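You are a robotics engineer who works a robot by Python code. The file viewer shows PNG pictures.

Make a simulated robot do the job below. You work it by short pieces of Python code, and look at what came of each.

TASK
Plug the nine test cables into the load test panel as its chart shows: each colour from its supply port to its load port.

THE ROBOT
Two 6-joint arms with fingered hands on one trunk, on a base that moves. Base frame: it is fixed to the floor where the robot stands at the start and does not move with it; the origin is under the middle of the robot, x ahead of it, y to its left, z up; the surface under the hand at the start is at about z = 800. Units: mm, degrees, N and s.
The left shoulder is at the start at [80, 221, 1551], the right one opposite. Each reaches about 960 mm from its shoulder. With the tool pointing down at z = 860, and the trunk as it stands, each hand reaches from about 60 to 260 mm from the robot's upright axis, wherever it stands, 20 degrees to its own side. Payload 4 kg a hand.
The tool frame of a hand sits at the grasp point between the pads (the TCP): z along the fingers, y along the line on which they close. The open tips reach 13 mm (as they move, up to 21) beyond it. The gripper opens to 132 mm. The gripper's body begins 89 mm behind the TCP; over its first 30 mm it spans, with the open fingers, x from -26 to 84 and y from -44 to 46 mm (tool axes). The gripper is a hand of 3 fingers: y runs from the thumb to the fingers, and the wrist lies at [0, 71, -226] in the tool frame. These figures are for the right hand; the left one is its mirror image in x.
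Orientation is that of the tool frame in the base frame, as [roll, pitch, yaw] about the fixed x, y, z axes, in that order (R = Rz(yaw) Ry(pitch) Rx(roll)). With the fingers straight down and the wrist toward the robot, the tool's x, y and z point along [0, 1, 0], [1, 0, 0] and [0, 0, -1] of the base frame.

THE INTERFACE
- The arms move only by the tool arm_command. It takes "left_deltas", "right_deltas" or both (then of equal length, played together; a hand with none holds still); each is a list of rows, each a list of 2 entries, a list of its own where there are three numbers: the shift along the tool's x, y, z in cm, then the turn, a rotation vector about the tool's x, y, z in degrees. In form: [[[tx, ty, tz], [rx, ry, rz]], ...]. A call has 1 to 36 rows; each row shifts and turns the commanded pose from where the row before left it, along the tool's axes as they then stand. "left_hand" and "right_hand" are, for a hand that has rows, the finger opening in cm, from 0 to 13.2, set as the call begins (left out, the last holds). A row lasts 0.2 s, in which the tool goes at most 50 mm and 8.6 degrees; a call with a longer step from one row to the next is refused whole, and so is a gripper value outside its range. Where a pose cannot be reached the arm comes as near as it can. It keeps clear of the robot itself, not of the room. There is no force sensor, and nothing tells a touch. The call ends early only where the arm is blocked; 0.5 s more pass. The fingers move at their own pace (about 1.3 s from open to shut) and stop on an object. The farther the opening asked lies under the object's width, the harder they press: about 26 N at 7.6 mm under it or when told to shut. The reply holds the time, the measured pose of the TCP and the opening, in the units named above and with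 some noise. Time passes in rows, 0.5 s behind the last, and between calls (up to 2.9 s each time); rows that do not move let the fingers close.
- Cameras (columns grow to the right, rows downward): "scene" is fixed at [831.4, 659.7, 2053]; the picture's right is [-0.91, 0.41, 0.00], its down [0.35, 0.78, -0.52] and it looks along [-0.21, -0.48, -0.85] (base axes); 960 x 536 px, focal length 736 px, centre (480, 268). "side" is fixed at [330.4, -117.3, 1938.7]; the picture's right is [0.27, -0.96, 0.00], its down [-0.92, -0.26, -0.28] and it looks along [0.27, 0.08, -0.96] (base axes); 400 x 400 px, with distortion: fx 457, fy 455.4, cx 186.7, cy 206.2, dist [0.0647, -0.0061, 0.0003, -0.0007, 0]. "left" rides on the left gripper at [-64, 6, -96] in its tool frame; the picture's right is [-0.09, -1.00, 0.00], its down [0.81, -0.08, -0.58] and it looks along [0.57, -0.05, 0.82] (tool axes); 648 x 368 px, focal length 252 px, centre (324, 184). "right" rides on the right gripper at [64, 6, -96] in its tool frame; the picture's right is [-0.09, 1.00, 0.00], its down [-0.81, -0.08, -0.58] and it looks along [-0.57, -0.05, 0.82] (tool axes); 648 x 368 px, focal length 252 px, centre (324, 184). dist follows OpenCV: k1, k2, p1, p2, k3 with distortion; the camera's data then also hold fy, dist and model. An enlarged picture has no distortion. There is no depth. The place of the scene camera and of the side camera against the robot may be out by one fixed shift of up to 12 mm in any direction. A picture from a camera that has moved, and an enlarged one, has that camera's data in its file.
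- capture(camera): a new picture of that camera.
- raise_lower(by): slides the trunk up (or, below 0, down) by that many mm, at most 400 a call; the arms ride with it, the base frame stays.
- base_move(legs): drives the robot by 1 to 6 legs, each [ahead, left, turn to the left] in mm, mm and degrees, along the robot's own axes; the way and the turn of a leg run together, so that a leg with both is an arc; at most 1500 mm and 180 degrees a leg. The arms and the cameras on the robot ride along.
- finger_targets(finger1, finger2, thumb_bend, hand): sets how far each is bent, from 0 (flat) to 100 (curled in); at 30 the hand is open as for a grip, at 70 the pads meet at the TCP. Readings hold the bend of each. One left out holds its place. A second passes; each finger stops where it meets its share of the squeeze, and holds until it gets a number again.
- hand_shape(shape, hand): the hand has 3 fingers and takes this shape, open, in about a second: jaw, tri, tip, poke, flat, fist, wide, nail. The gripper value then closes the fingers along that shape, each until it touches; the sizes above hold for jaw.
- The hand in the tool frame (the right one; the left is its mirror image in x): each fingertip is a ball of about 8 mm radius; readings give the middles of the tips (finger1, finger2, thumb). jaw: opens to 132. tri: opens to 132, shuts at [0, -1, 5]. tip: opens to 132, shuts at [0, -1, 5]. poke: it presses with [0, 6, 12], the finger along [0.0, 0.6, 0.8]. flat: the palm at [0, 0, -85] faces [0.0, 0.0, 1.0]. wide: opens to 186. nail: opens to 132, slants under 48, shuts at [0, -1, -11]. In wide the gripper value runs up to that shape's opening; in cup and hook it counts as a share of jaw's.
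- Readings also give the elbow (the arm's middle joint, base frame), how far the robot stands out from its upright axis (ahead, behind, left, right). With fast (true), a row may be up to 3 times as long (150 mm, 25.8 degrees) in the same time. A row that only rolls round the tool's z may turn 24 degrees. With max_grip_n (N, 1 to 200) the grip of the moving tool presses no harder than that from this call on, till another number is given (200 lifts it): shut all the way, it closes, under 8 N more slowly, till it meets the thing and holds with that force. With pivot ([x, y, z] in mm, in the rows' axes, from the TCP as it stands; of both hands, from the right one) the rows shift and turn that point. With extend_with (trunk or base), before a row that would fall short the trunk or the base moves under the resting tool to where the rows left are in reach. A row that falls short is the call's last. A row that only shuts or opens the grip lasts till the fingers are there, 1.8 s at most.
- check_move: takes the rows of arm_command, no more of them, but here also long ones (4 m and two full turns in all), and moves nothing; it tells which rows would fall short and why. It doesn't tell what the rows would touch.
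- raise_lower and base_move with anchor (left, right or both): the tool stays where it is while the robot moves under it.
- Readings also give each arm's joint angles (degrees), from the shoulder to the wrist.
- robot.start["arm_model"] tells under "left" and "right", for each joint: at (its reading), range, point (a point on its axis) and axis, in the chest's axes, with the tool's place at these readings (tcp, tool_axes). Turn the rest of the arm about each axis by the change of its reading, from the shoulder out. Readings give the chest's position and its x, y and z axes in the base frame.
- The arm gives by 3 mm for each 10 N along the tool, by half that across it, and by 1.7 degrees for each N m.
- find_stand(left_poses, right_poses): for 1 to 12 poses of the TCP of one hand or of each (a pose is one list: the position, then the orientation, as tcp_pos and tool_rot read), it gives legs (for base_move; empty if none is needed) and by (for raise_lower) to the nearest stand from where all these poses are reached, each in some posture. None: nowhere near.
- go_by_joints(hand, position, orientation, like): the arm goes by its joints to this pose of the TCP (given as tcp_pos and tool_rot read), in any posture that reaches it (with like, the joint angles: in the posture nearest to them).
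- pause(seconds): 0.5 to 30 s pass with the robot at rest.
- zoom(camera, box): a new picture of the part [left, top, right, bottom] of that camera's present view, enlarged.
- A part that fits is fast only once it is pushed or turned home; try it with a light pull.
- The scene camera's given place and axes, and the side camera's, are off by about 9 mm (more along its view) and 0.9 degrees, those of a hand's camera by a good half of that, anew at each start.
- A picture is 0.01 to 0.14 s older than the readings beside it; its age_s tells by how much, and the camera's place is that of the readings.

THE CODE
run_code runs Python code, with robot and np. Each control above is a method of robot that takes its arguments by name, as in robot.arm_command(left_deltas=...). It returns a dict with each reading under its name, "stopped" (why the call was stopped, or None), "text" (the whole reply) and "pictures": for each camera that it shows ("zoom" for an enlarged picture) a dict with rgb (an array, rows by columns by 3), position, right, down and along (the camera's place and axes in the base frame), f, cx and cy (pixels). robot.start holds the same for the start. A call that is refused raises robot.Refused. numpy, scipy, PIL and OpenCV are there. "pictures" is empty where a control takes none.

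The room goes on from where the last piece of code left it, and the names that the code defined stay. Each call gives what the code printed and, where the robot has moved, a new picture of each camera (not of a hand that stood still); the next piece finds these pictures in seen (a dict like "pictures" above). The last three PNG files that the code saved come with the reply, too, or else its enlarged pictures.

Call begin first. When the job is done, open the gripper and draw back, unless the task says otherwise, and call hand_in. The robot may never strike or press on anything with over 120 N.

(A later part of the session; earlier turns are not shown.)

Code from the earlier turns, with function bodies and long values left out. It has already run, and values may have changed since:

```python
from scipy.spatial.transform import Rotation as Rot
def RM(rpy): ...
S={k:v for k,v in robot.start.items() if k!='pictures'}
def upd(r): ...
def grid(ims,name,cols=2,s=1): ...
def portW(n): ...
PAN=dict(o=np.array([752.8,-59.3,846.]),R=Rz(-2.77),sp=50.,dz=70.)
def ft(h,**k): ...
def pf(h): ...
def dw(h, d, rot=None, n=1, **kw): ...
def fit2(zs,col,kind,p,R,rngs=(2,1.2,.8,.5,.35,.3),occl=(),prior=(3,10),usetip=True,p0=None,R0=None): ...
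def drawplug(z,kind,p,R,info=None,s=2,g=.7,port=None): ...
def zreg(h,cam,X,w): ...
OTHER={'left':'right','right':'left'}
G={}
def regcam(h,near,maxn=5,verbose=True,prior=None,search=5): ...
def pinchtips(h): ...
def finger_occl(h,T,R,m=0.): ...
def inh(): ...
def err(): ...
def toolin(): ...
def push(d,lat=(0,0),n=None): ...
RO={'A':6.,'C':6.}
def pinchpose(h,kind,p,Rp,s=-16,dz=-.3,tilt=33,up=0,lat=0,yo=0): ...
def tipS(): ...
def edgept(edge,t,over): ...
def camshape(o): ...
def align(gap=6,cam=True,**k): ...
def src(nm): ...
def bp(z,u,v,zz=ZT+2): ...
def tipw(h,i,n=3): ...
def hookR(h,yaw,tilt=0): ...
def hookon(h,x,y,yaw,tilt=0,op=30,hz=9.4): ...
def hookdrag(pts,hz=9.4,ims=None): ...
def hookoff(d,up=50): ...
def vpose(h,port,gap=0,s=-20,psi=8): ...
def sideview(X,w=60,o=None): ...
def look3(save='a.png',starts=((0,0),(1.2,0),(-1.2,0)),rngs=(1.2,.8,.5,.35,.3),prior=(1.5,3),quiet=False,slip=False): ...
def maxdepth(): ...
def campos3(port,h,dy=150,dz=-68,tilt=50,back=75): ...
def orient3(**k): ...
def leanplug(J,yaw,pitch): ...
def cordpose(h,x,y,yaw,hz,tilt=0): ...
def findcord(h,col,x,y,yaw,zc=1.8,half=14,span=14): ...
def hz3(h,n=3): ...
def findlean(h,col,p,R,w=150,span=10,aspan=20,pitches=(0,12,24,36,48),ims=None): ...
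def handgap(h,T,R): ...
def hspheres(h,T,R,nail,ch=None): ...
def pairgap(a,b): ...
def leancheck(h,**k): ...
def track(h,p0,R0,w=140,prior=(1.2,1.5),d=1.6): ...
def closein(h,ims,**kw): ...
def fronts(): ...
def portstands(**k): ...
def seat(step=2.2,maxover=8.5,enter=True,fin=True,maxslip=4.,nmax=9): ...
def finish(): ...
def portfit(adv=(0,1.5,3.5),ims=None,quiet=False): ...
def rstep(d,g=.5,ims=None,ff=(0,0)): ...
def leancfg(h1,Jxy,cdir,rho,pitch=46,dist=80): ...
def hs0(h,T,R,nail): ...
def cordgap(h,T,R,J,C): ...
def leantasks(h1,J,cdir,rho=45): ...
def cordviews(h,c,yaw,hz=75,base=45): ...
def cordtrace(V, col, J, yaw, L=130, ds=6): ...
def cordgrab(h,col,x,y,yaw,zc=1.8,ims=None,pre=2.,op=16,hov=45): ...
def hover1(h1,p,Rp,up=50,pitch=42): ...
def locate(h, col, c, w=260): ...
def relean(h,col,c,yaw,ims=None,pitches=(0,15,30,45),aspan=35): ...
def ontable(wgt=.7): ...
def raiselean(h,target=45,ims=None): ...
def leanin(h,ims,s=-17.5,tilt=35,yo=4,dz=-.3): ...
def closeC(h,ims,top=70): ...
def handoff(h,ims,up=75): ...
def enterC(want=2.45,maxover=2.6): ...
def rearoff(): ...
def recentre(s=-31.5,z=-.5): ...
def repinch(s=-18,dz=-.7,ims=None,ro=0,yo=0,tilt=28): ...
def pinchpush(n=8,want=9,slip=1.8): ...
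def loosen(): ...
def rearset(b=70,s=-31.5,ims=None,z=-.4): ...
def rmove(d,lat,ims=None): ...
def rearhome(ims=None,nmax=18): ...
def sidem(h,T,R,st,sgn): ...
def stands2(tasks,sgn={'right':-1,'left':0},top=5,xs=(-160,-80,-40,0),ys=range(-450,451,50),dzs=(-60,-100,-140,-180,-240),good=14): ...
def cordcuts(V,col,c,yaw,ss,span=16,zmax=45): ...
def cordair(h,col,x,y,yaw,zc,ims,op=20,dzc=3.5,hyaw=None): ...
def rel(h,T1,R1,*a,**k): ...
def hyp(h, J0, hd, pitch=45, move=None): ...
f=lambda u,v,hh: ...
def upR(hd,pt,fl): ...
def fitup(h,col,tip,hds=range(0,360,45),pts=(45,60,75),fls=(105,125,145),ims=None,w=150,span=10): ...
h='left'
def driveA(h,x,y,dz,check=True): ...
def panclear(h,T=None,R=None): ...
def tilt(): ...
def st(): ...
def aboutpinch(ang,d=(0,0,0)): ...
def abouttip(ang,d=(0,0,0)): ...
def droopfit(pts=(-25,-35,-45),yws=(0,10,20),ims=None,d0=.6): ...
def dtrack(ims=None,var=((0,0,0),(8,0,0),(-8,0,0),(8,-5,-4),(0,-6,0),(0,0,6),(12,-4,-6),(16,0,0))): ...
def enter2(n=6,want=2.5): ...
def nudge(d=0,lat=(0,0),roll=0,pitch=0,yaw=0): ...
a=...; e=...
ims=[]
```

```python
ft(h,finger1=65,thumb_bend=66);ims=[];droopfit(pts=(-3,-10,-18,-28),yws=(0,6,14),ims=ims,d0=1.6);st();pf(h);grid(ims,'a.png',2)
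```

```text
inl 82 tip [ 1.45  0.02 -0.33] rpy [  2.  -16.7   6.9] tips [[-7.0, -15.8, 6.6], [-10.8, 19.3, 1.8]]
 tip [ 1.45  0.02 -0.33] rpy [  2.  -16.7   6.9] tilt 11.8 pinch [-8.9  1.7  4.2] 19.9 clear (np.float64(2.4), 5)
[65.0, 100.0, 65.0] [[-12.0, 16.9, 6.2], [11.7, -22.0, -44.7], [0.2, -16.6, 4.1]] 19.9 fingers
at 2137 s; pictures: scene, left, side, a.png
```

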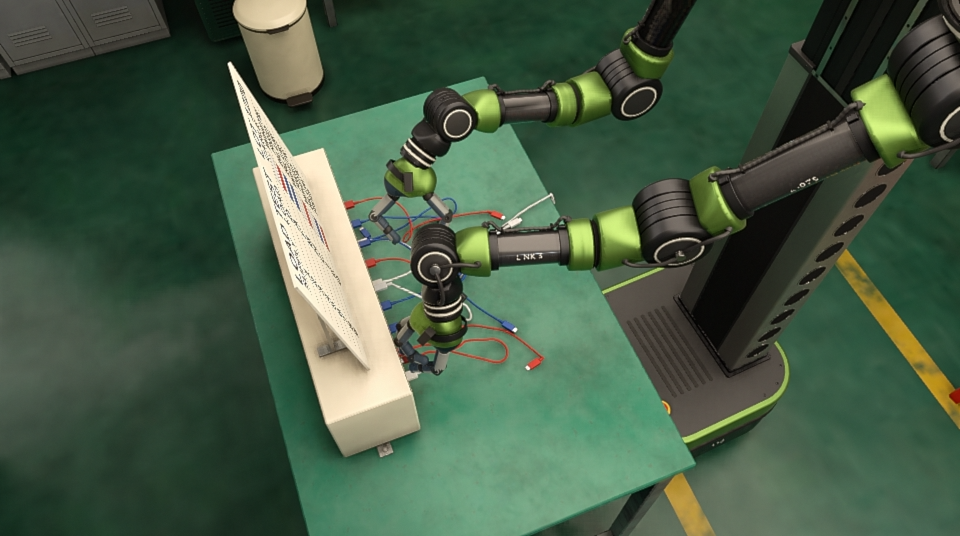

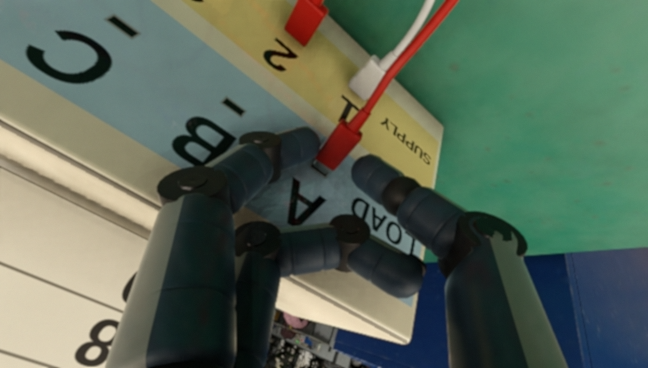

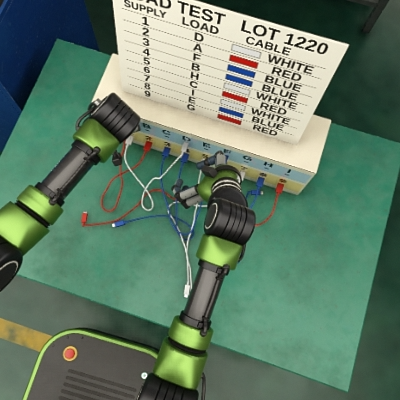

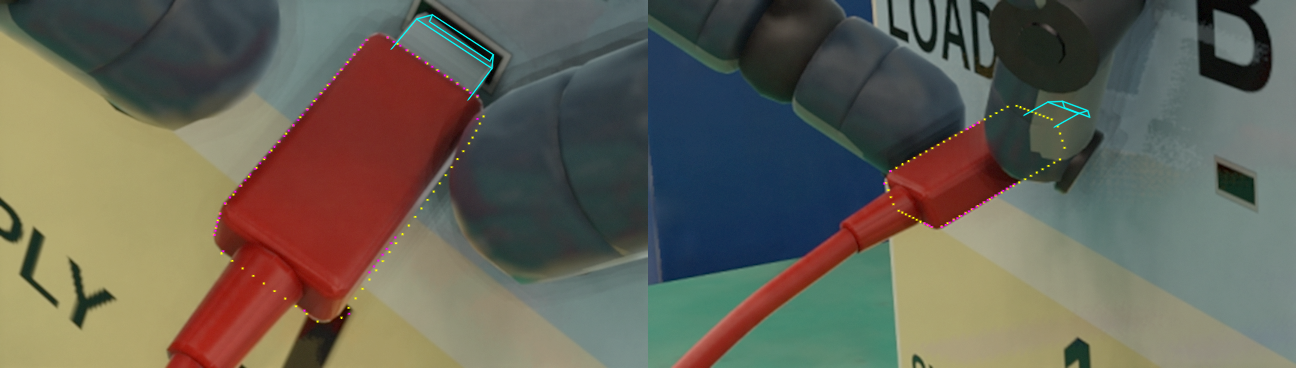

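```python
def cornerset(s=-25.3,tl=28,dz=-.3,ims=None):
    h=G['h']
    for k in range(3):
        RO['C']=3.;T,R=pinchpose(h,'C',G['p'],G['R'],s=s,dz=dz,tilt=tl,yo=-1 if h=='left' else 1);RO['C']=6.
        e=G['R'].T@(T-G['T'])
        if k and abs(e[2])<.5 and abs(e[1])<1. and abs(e[0])<.9: break
        rel(h,T,R,step=3,astep=3);dtrack(None,var=((0,0,0),(0,-4,3),(5,-3,0),(-5,-3,0)))
        if G['inf']['inl']<35: raise RuntimeError('poor fit')
    if ims is not None: ims+=[drawplug(z,'C',G['p'],G['R'],G['inf'],s=1) for z in G['zs']]
ims=[];cornerset(ims=ims);st();grid(ims,'a.png',2)
```

```text
inl 73 tip [ 1.53  0.33 -0.27] rpy [  3.1 -17.1   7.6] tips [[-23.3, -17.9, -1.1], [-26.3, 16.9, 0.5]]
 inl 72 tip [ 1.6   0.37 -0.3 ] rpy [  3.2 -17.1   7.6] tips [[-23.7, -16.4, -2.5], [-26.8, 18.3, -0.3]]
 tip [ 1.6   0.37 -0.3 ] rpy [  3.2 -17.1   7.6] tilt 28.0 pinch [-25.2   0.9  -1.4] 19.3 clear (np.float64(15.1), 0)
at 2140 s; pictures: scene, left, side, a.png
```

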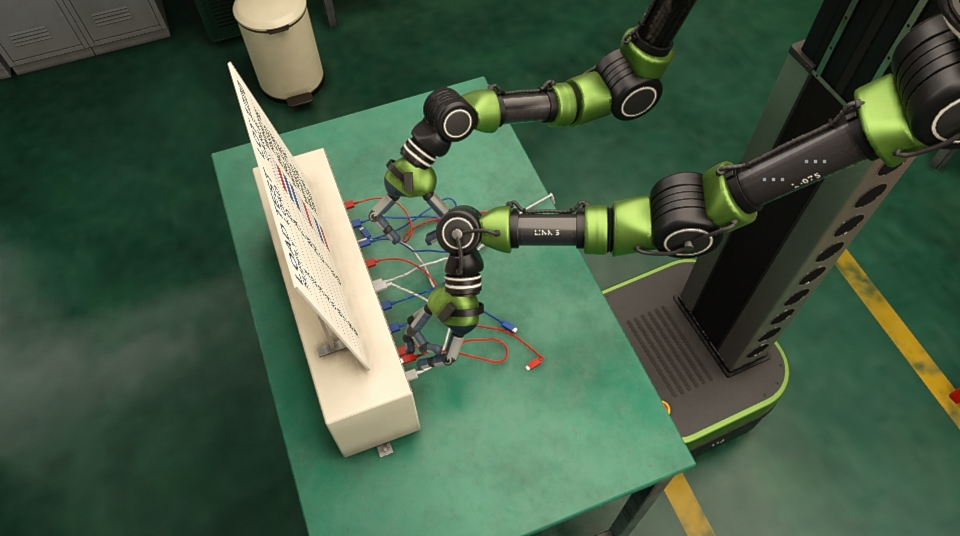

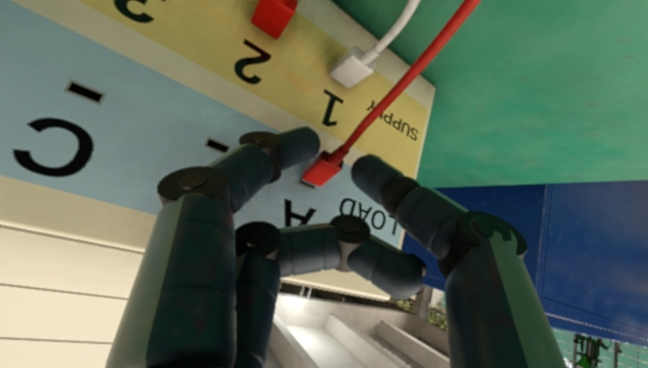

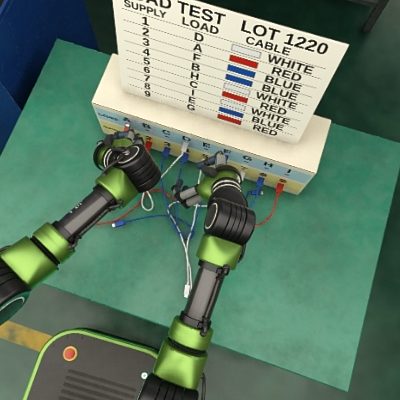

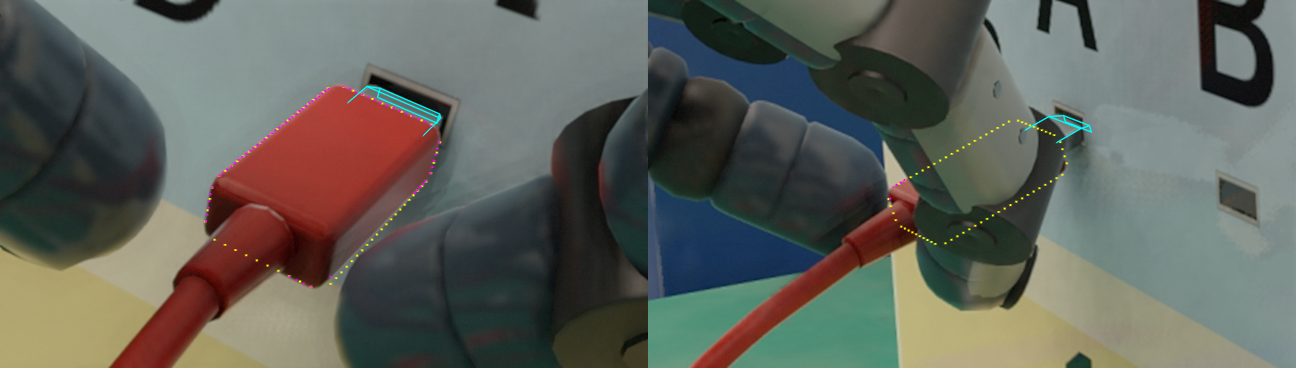

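```python
dw(h,G['R']@[0,-.3,.7],n=2);log=[]
for b in (67,68,69,70):
    ft(h,finger1=b,thumb_bend=b);log.append(S[h+'_grip_width'])
print(log);ims=[];dtrack(ims,var=((0,0,0),(5,0,0),(-5,0,0),(0,3,-3),(0,-3,3)));st();pf(h);grid(ims,'a.png',2)
```

```text
[14.6, 11.2, 10.8, 8.0]
 inl 60 tip [ 0.43 -0.15  0.21] rpy [  6.8 -21.1   8.2] tips [[-26.9, -11.8, -0.3], [-23.8, 11.1, 2.0]]
 tip [ 0.43 -0.15  0.21] rpy [  6.8 -21.1   8.2] tilt 23.8 pinch [-25.4  -0.3   0.8] 8.0 clear (np.float64(18.1), 0)
[67.0, 100.0, 70.0] [[-12.5, 11.2, 6.7], [11.8, -21.1, -44.1], [0.5, -8.0, 5.1]] 8.0 fingers
at 2145 s; pictures: scene, left, side, a.png
```

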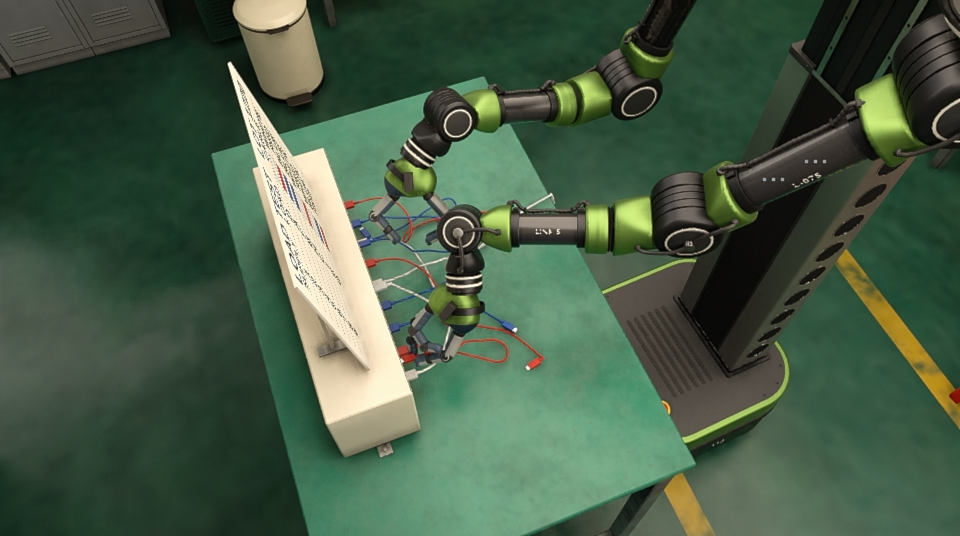

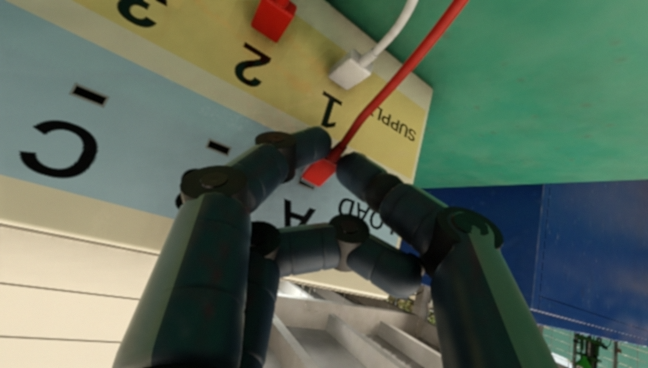

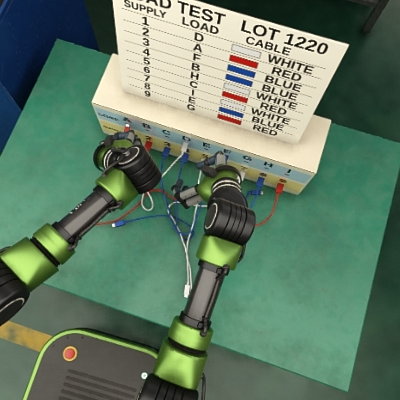

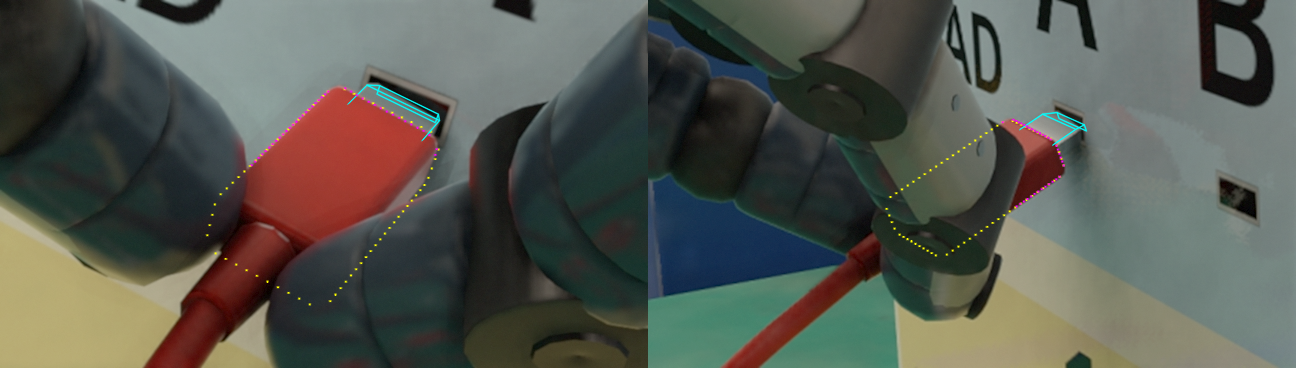

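```python
def square(frac,d,ims=None):
    h=G['h'];c=G['p']+G['R']@[6.5,0,0];e,a=err();Q=Rot.from_rotvec(Rot.from_matrix(PAN['R']@G['R'].T).as_rotvec()*frac).as_matrix()
    rel(h,c+Q@(G['T']-c)+PAN['R']@[d,-e[1]*.7,-e[2]*.7],Q@G['RT'],step=2,astep=2.5);G['p']=c+Q@(G['p']-c);G['R']=Q@G['R']
    dtrack(ims,var=((0,0,0),(5,0,0),(-5,0,0),(0,3,-3),(0,-4,3)));print('   gap',S[h+'_grip_width'],'tilt',tilt())
ims=[];square(.5,.8,ims)
if S[h+'_grip_width']>6: square(1,.4,ims)
grid(ims,'a.png',2)
```

```text
inl 72 tip [0.6  0.1  0.13] rpy [-1.7 -7.4 -1. ] tips [[-25.3, -12.4, -1.2], [-26.0, 12.6, 1.5]]
   gap 9.8 tilt 26.9
 inl 59 tip [ 2.51 -0.8   0.16] rpy [ 0.2 -7.5 -4.5] tips [[-23.8, -18.0, 1.2], [-26.4, 5.5, 6.3]]
   gap 8.3 tilt 19.0
at 2148 s; pictures: scene, left, side, a.png
```

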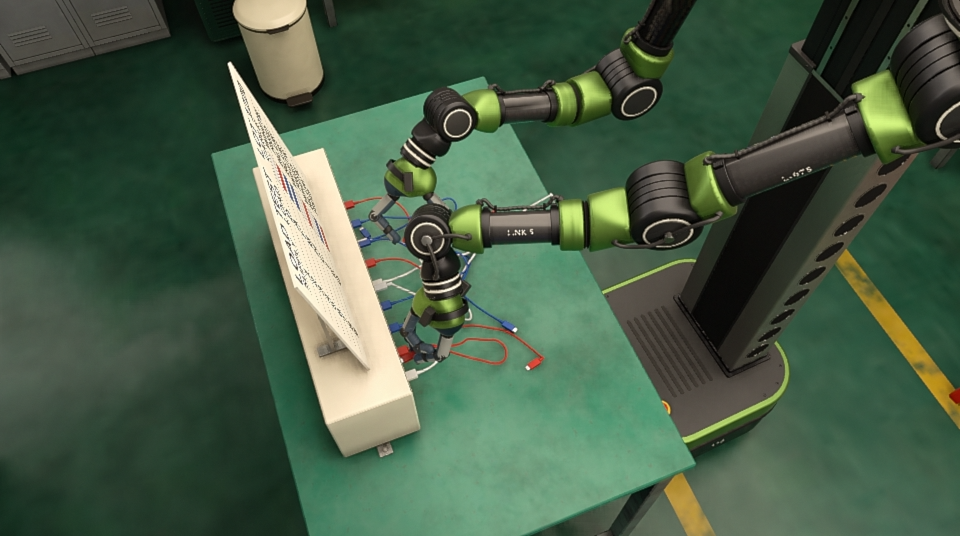

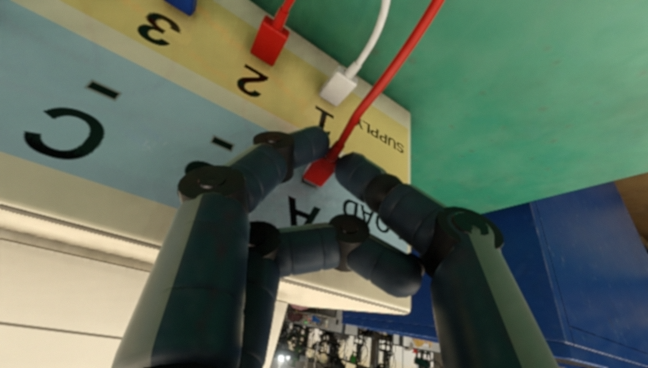

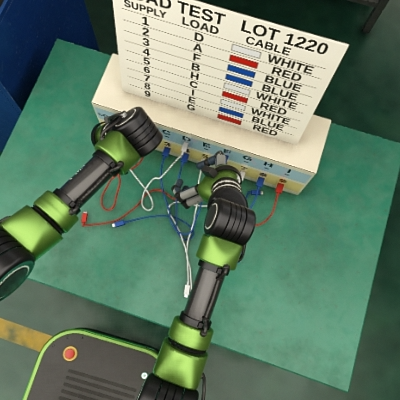

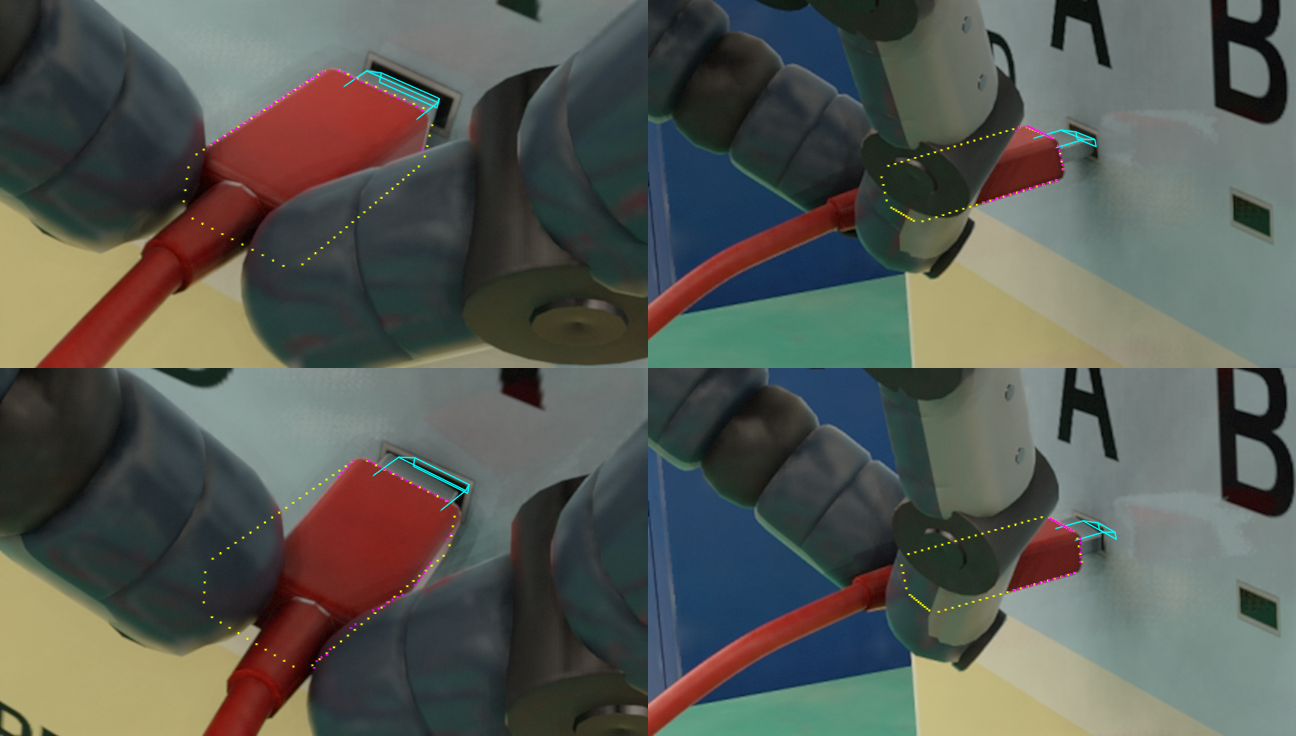

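```python
ims=[];droopfit(pts=(-2,-7,-12),yws=(3,8,13,18),ims=ims,d0=1.);st();pf(h);grid(ims,'a.png',2)
```

```text
inl 72 tip [1.04 0.41 0.23] rpy [ 8.6 -2.4  9.9] tips [[-26.0, -11.5, 0.2], [-23.2, 12.5, 1.3]]
 tip [1.04 0.41 0.23] rpy [ 8.6 -2.4  9.9] tilt 25.3 pinch [-24.6   0.5   0.8] 8.3 clear (np.float64(17.7), 5)
[67.0, 100.0, 70.0] [[-11.4, 12.5, 7.2], [11.8, -21.1, -44.1], [0.5, -8.5, 4.7]] 8.3 fingers
at 2148 s; pictures: a.png
```

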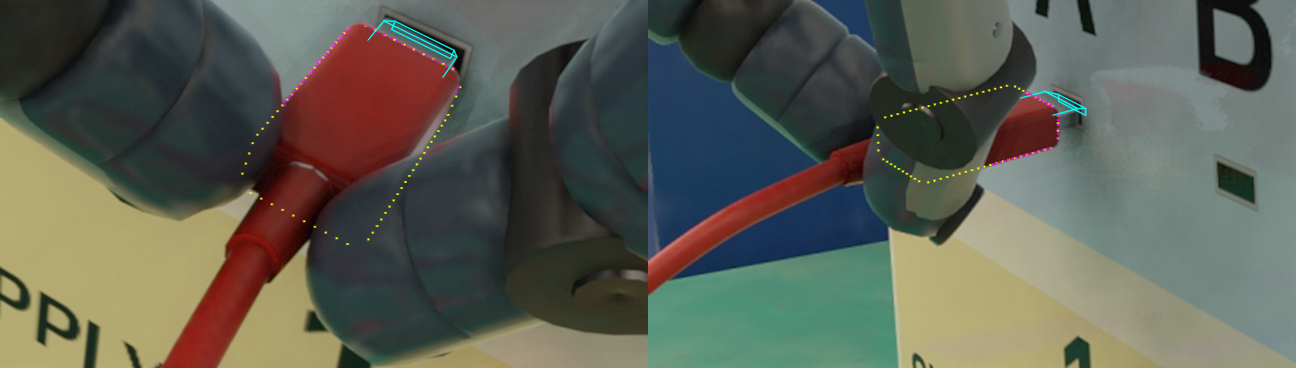

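```python
def pfit(ims=None):
    # fit with the tip tied near the port's axis
    h=G['h'];near=portW(G['port']);zs=[];best=None;e,a=err()
    for k in(h,OTHER[h]):
        cam=regcam(k,near,verbose=False);zs.append(zreg(k,cam,near-PAN['R'][:,0]*16,116 if k==h else 72))
    T,RT=zs[0]['T'];oc=finger_occl(h,T,RT,m=-1);mid=PAN['R'].T@(T+RT@np.mean(pinchtips(h),0)-near);g=np.array([0,np.degrees(np.arctan2(mid[2],-mid[0])),np.degrees(np.arctan2(-mid[1],-mid[0]))]);d0=np.clip(e[0],.3,7)
    C=[(a,d0),(g,d0),(g,d0+1.2),(g+[6,0,0],d0),(g-[6,0,0],d0),(g+[0,0,4],d0),(g-[0,0,4],d0),(g+[0,4,0],d0),(g-[0,4,0],d0),(np.zeros(3),min(7,d0+3))]
    for v,d in C:
        R=PAN['R']@RM(v);r=fit2(zs,G['col'],'C',near+R[:,0]*(d-6.5),R,rngs=(1.8,1.2,.8,.5,.35,.3),occl=oc,prior=(1.2,6),usetip=False)
        m=PAN['R'].T@(r[0]+r[1][:,0]*6.5-near);sc=r[2]['inl']-25*max(0,np.abs(m[1:]).max()-.5)
        if best is None or sc>best[0]: best=(sc,r)
    p,R,inf=best[1];G.update(p=p,R=R,T=T,RT=RT,inf=inf,zs=zs);inh();e,a=err()
    print(' inl',inf['inl'],'tip',np.round(e,2),'rpy',np.round(a,1),'tips',np.round(tipS(),1).tolist(),S[h+'_grip_width'])
    if ims is not None: ims+=[drawplug(z,'C',p,R,inf,s=1) for z in zs]
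    return e,a
ims=[];push(.8,(3.,.5),n=4);e,a=pfit(ims);grid(ims,'a.png',2)
```

```text
inl 82 tip [1.08 0.33 0.  ] rpy [ 2.9  0.4 -7.8] tips [[-23.0, -12.1, -1.6], [-26.4, 10.2, 1.0]] 8.0
at 2149 s; pictures: scene, left, side, a.png
```

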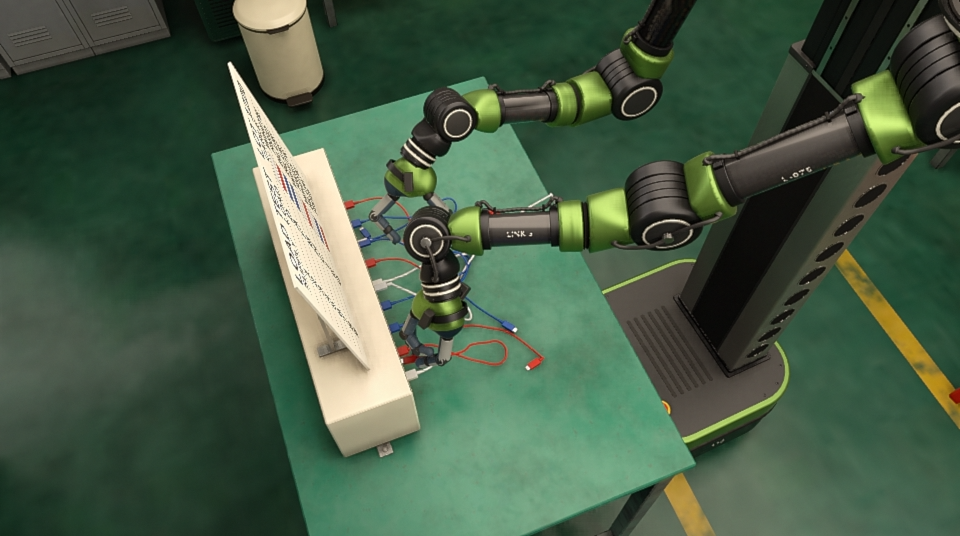

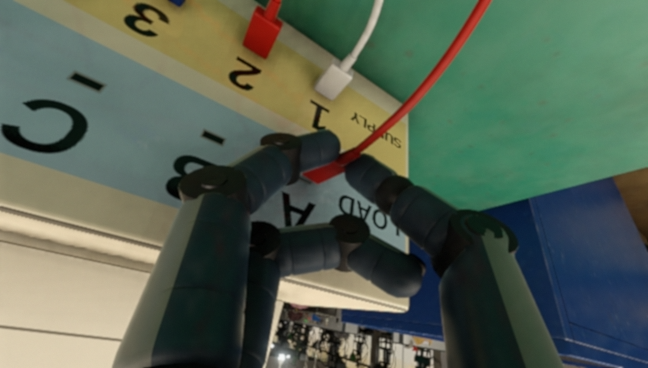

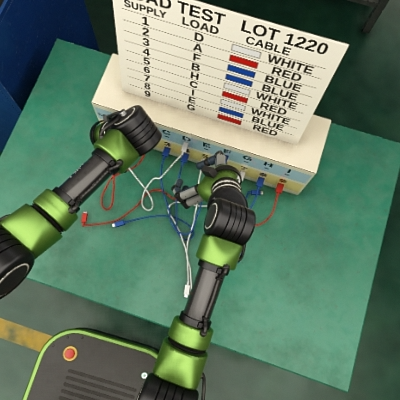

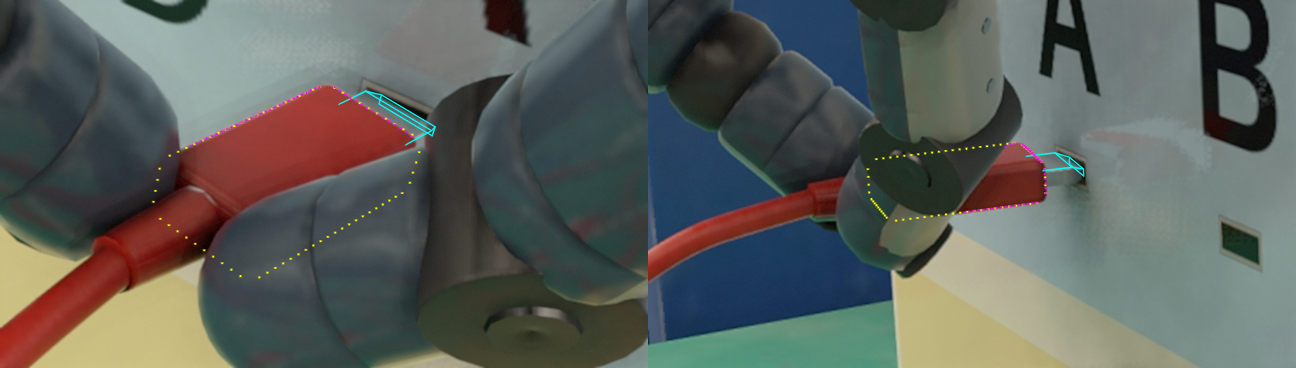

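```python
def turn(d=0,lat=(0,0),rpy=(0,0,0),ims=None):
    h=G['h'];c=G['p']+G['R']@[6.5,0,0];Q=Rot.from_rotvec(PAN['R']@np.array(rpy,float),degrees=True).as_matrix()
    rel(h,c+Q@(G['T']-c)+PAN['R']@[d,*lat],Q@G['RT'],step=1.,astep=1.5);G['p']=c+Q@(G['p']-c);G['R']=Q@G['R'];return pfit(ims)
ims=[];e,a=turn(.3,(-.2,0),(-2,0,6),ims);grid(ims,'a.png',2)
```

```text
inl 73 tip [ 1.57 -0.05  0.09] rpy [ 1.  -0.6  0.3] tips [[-23.3, -11.9, 0.2], [-25.8, 11.5, 1.6]] 8.9
at 2151 s; pictures: scene, left, side, a.png
```

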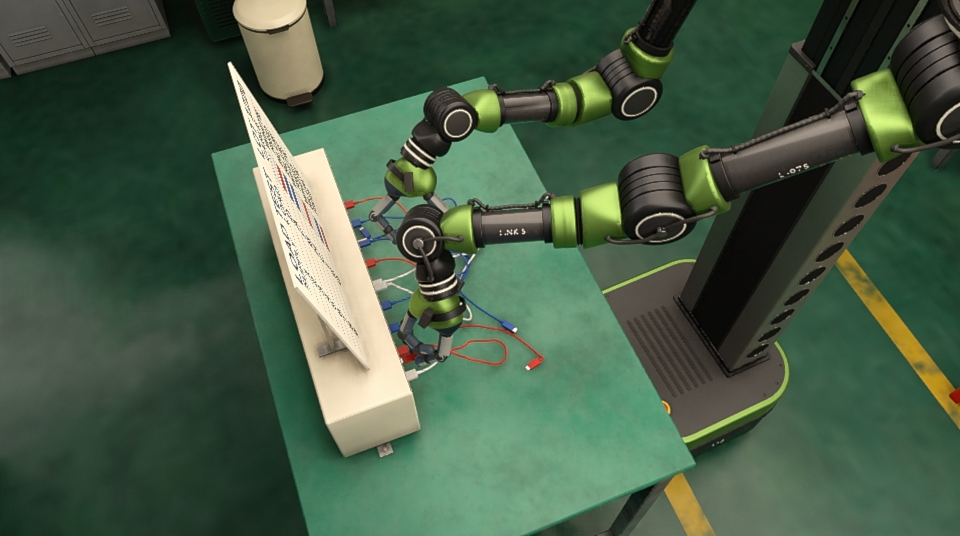

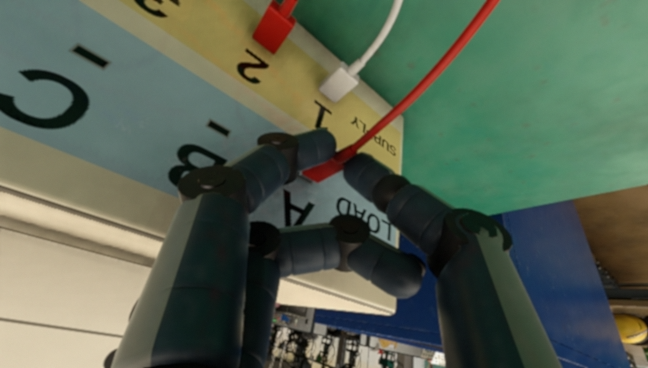

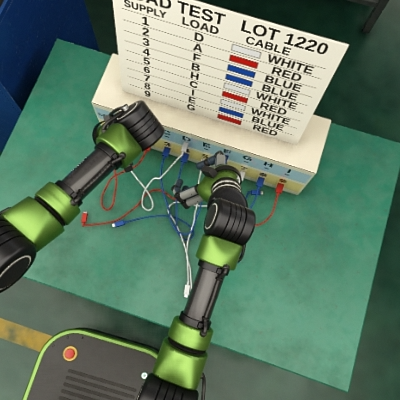

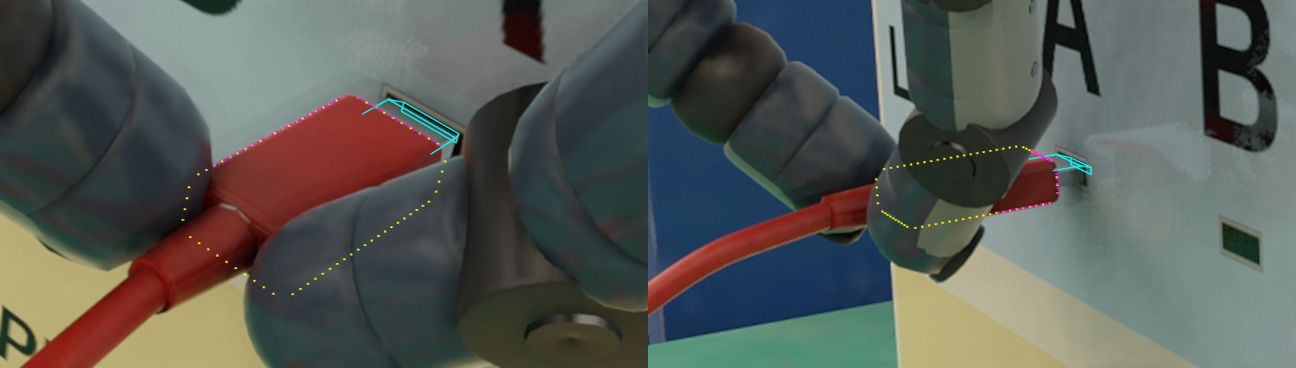

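```python
G['t0']=toolin();G['cum']=0;G['lat']=np.zeros(2);G['over']=0
def cpush(n=6,d=.7,want=9,ims=None):
    h=G['h'];s0=tipS().mean(0)[0]
    for k in range(n):
        e,a=err();lat=np.array([np.clip(a[2]*.12,-.5,.5)*(abs(a[2])>1),np.clip(-a[1]*.12,-.5,.5)*(abs(a[1])>1)]);lat=np.clip(G['lat']+lat,-2,2)-G['lat']
        push(d,lat,n=2);G['cum']+=d;G['lat']=G['lat']+lat;e,a=pfit();G['over']=G['cum']-(toolin()-G['t0'])[0];t=tipS().mean(0);print('    over %.1f'%G['over'])
        if e[0]>want or np.abs(a[1:]).max()>5 or t[0]-s0>2.2 or abs(t[2])>1.8 or G['over']>7: break
    if ims is not None: ims+=[drawplug(z,'C',G['p'],G['R'],G['inf'],s=1) for z in G['zs']]
ims=[];cpush(6,want=3.2,ims=ims);grid(ims,'a.png',2)
```

```text
inl 63 tip [1.78 0.13 0.09] rpy [7.3 0.1 6.4] tips [[-23.2, -12.3, 0.4], [-24.3, 11.9, 1.1]] 8.9
    over 1.8
at 2152 s; pictures: scene, side, a.png
```

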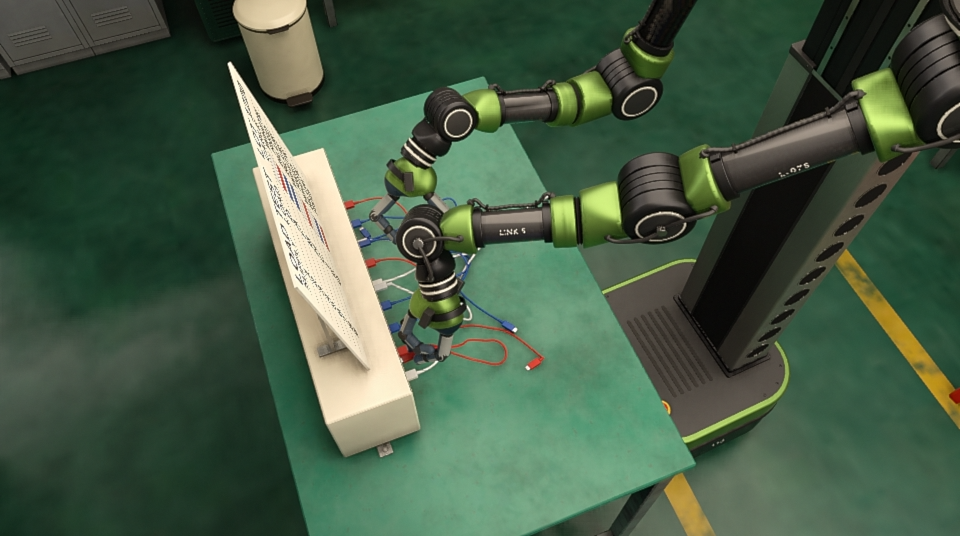

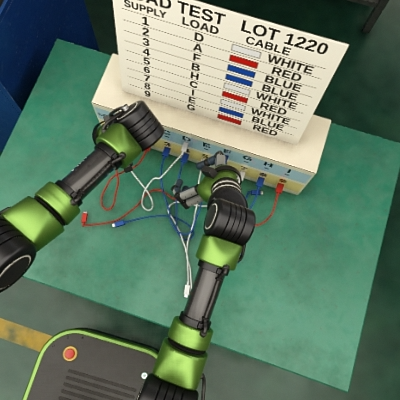

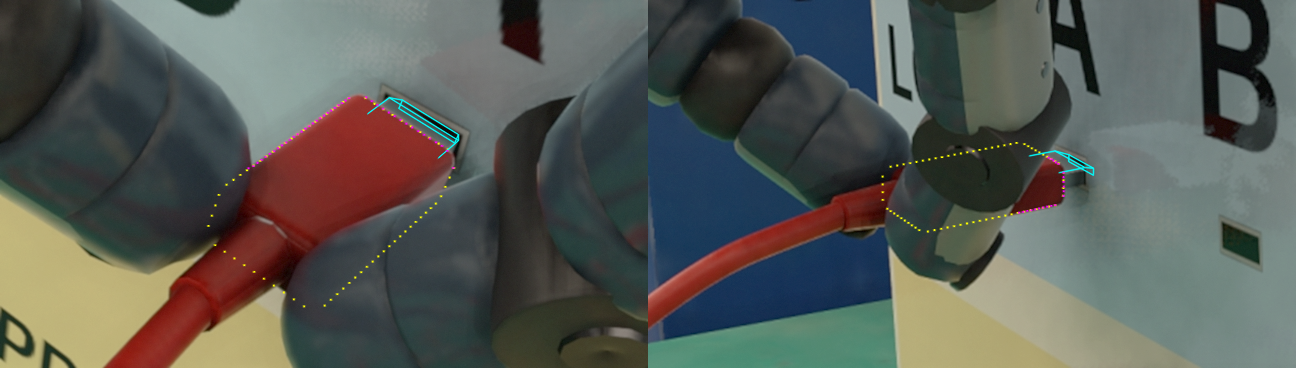

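```python
for k in range(3):
    upd(robot.pause(seconds=.5));pfit();pf(h)
```

```text
inl 62 tip [1.74 0.05 0.15] rpy [ 7.5 -0.1  6.5] tips [[-23.0, -12.3, 0.4], [-24.0, 12.0, 1.0]] 8.9
[67.0, 100.0, 71.0] [[-11.6, 13.0, 5.9], [11.8, -21.1, -44.1], [0.3, -8.1, 3.9]] 8.9 fingers
 inl 62 tip [1.76 0.08 0.15] rpy [ 7.7 -0.   6.6] tips [[-23.0, -12.3, 0.5], [-24.0, 12.0, 0.9]] 8.9
[67.0, 100.0, 71.0] [[-11.6, 13.0, 5.9], [11.8, -21.1, -44.1], [0.3, -8.1, 3.9]] 8.9 fingers
 inl 62 tip [1.74 0.05 0.16] rpy [ 7.7 -0.   6.7] tips [[-23.0, -12.3, 0.4], [-23.9, 12.0, 0.9]] 8.9
[67.0, 100.0, 71.0] [[-11.6, 13.0, 5.9], [11.8, -21.1, -44.1], [0.3, -8.1, 3.9]] 8.9 fingers
at 2153 s; pictures: scene, side, 8138_zoom.png, 8139_zoom.png, 8140_zoom.png
```

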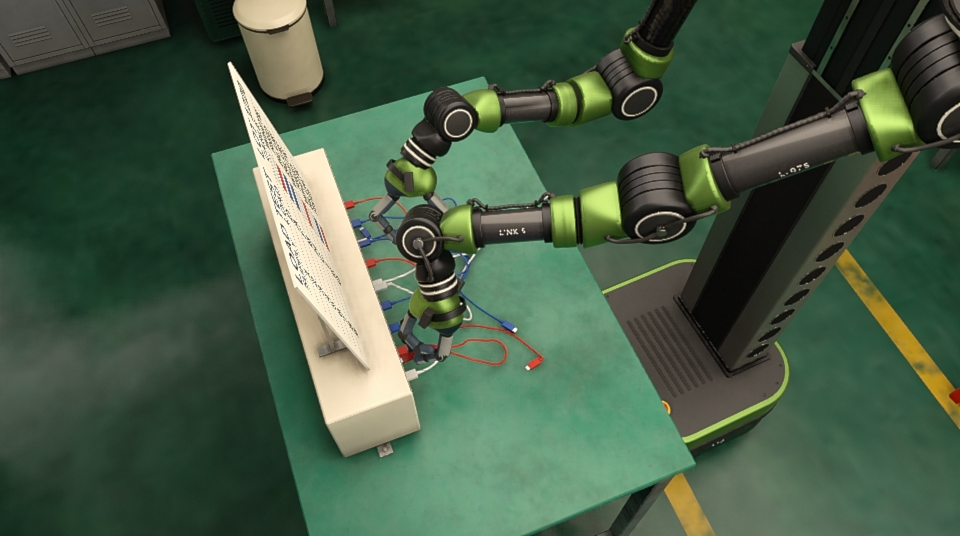

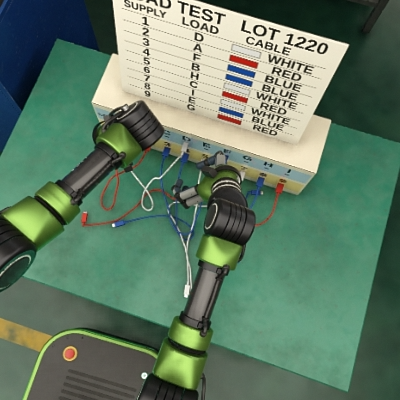

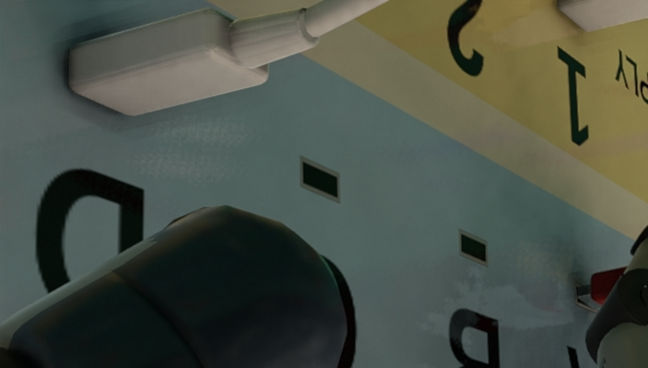

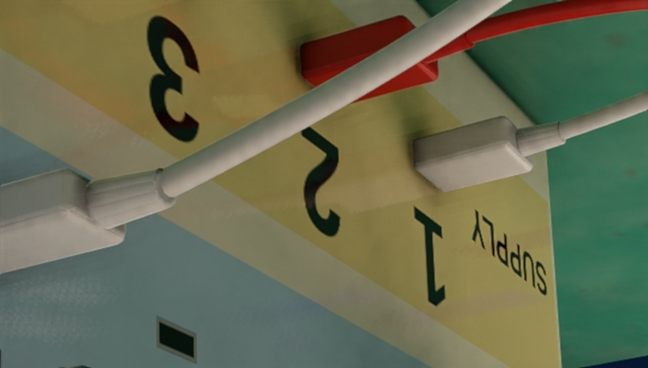

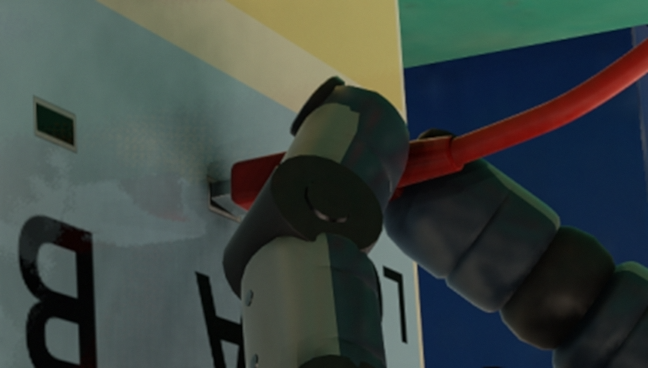

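```python
ims=[]
for k in range(5):
    e,a=err();e,a=turn(.25,(0,np.clip(-a[1]*.12,-.4,.4)),(np.clip(-a[0]*.3,-1.5,1.5),0,np.clip(-a[2]*.3,-1.5,1.5)));t=tipS().mean(0)
    if e[0]>2.6 or abs(t[2])>1.6 or np.abs(a[1:]).max()>8: break
grid([drawplug(z,'C',G['p'],G['R'],G['inf'],s=1) for z in G['zs']],'a.png',2)
```

```text
inl 68 tip [ 1.7  -0.07  0.19] rpy [7.8 1.1 7. ] tips [[-23.4, -11.9, 0.1], [-24.5, 11.9, 1.0]] 8.9
 inl 67 tip [ 1.74 -0.03  0.15] rpy [7.9 1.6 6.6] tips [[-22.1, -12.4, 0.4], [-24.1, 12.3, 0.3]] 9.0
 inl 74 tip [1.82 0.   0.13] rpy [7.2 2.  6.4] tips [[-22.5, -12.1, 0.6], [-23.9, 12.7, 0.1]] 9.0
 inl 74 tip [ 1.89 -0.04  0.14] rpy [6.9 0.8 4.3] tips [[-22.4, -11.9, 0.7], [-23.4, 11.0, 0.4]] 9.0
 inl 79 tip [ 2.05 -0.02  0.14] rpy [5.8 0.5 2.4] tips [[-22.4, -11.7, 0.8], [-23.6, 11.2, 0.3]] 9.0
at 2157 s; pictures: scene, left, side, a.png
```

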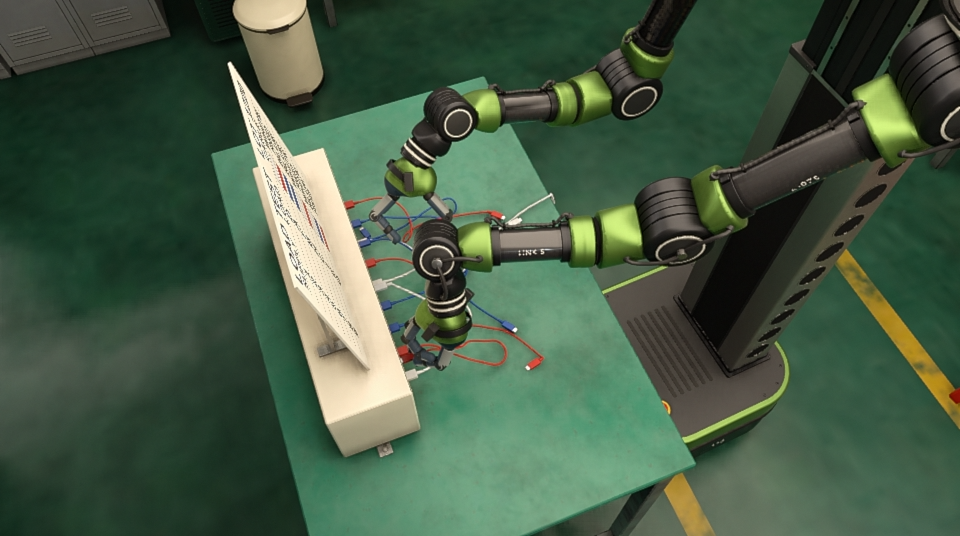

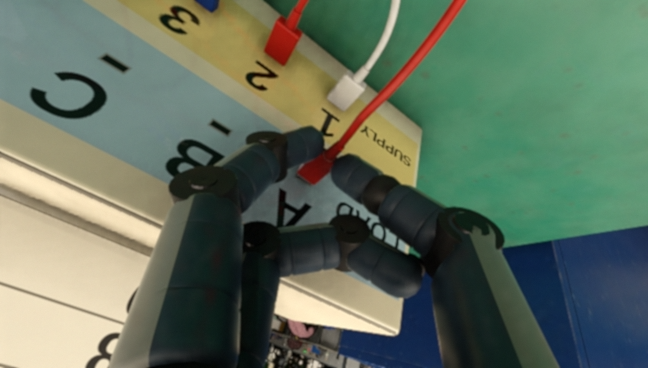

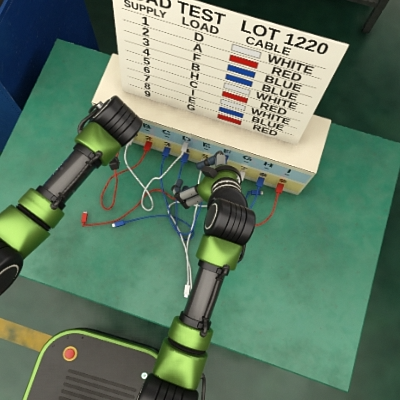

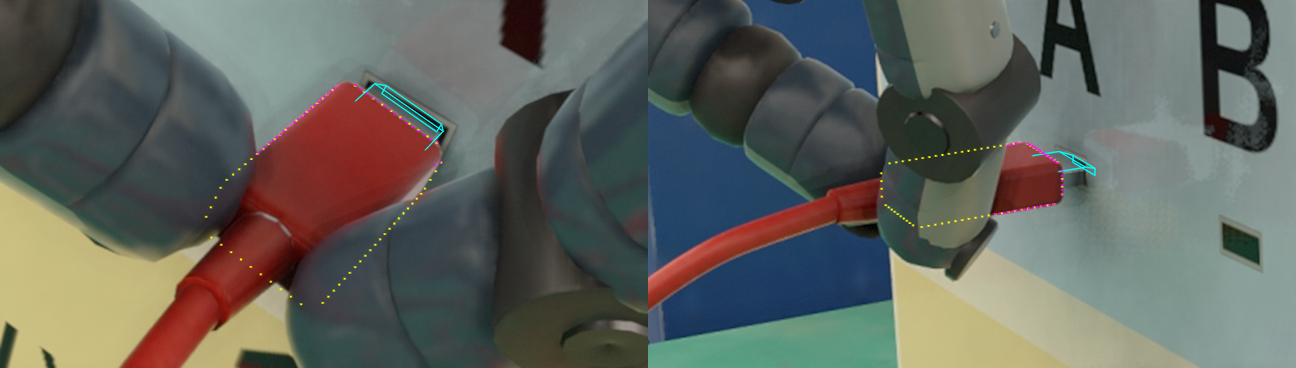

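```python
for k in range(6):
    e,a=err();e,a=turn(.3,(0,np.clip(-a[1]*.12,-.4,.4)),(np.clip(-a[0]*.3,-1.5,1.5),0,np.clip(-a[2]*.3,-1.5,1.5)));t=tipS().mean(0)
    if e[0]>3.2 or abs(t[2])>1.6 or np.abs(a[1:]).max()>6: break
grid([drawplug(z,'C',G['p'],G['R'],G['inf'],s=1) for z in G['zs']],'a.png',2);pf(h)
```

```text
inl 77 tip [2.12 0.05 0.14] rpy [ 5.2 -0.6  2.8] tips [[-23.7, -12.1, 1.3], [-23.1, 11.2, 0.1]] 9.0
 inl 74 tip [2.39 0.08 0.09] rpy [4.1 2.  2.8] tips [[-23.9, -11.9, 1.2], [-23.1, 11.3, -0.1]] 9.0
 inl 80 tip [ 2.45 -0.03  0.13] rpy [ 3.2 -0.5  1.4] tips [[-23.8, -11.8, 1.1], [-23.2, 11.4, -0.3]] 9.0
 inl 80 tip [2.57 0.05 0.12] rpy [ 2.7 -0.8  0.8] tips [[-23.7, -11.7, 1.3], [-23.1, 11.5, -0.3]] 9.0
 inl 79 tip [2.62 0.02 0.09] rpy [2.6 0.2 0.9] tips [[-23.8, -11.7, 1.4], [-23.1, 12.3, 1.2]] 9.0
 inl 77 tip [ 2.7   0.07 -0.  ] rpy [ 1.9 -0.   0.3] tips [[-23.8, -11.7, 1.4], [-23.3, 12.3, 1.1]] 9.0
[65.0, 100.0, 72.0] [[-12.2, 14.2, 6.2], [11.8, -21.1, -44.1], [0.1, -5.9, 1.6]] 9.0 fingers
at 2161 s; pictures: scene, left, side, a.png
```

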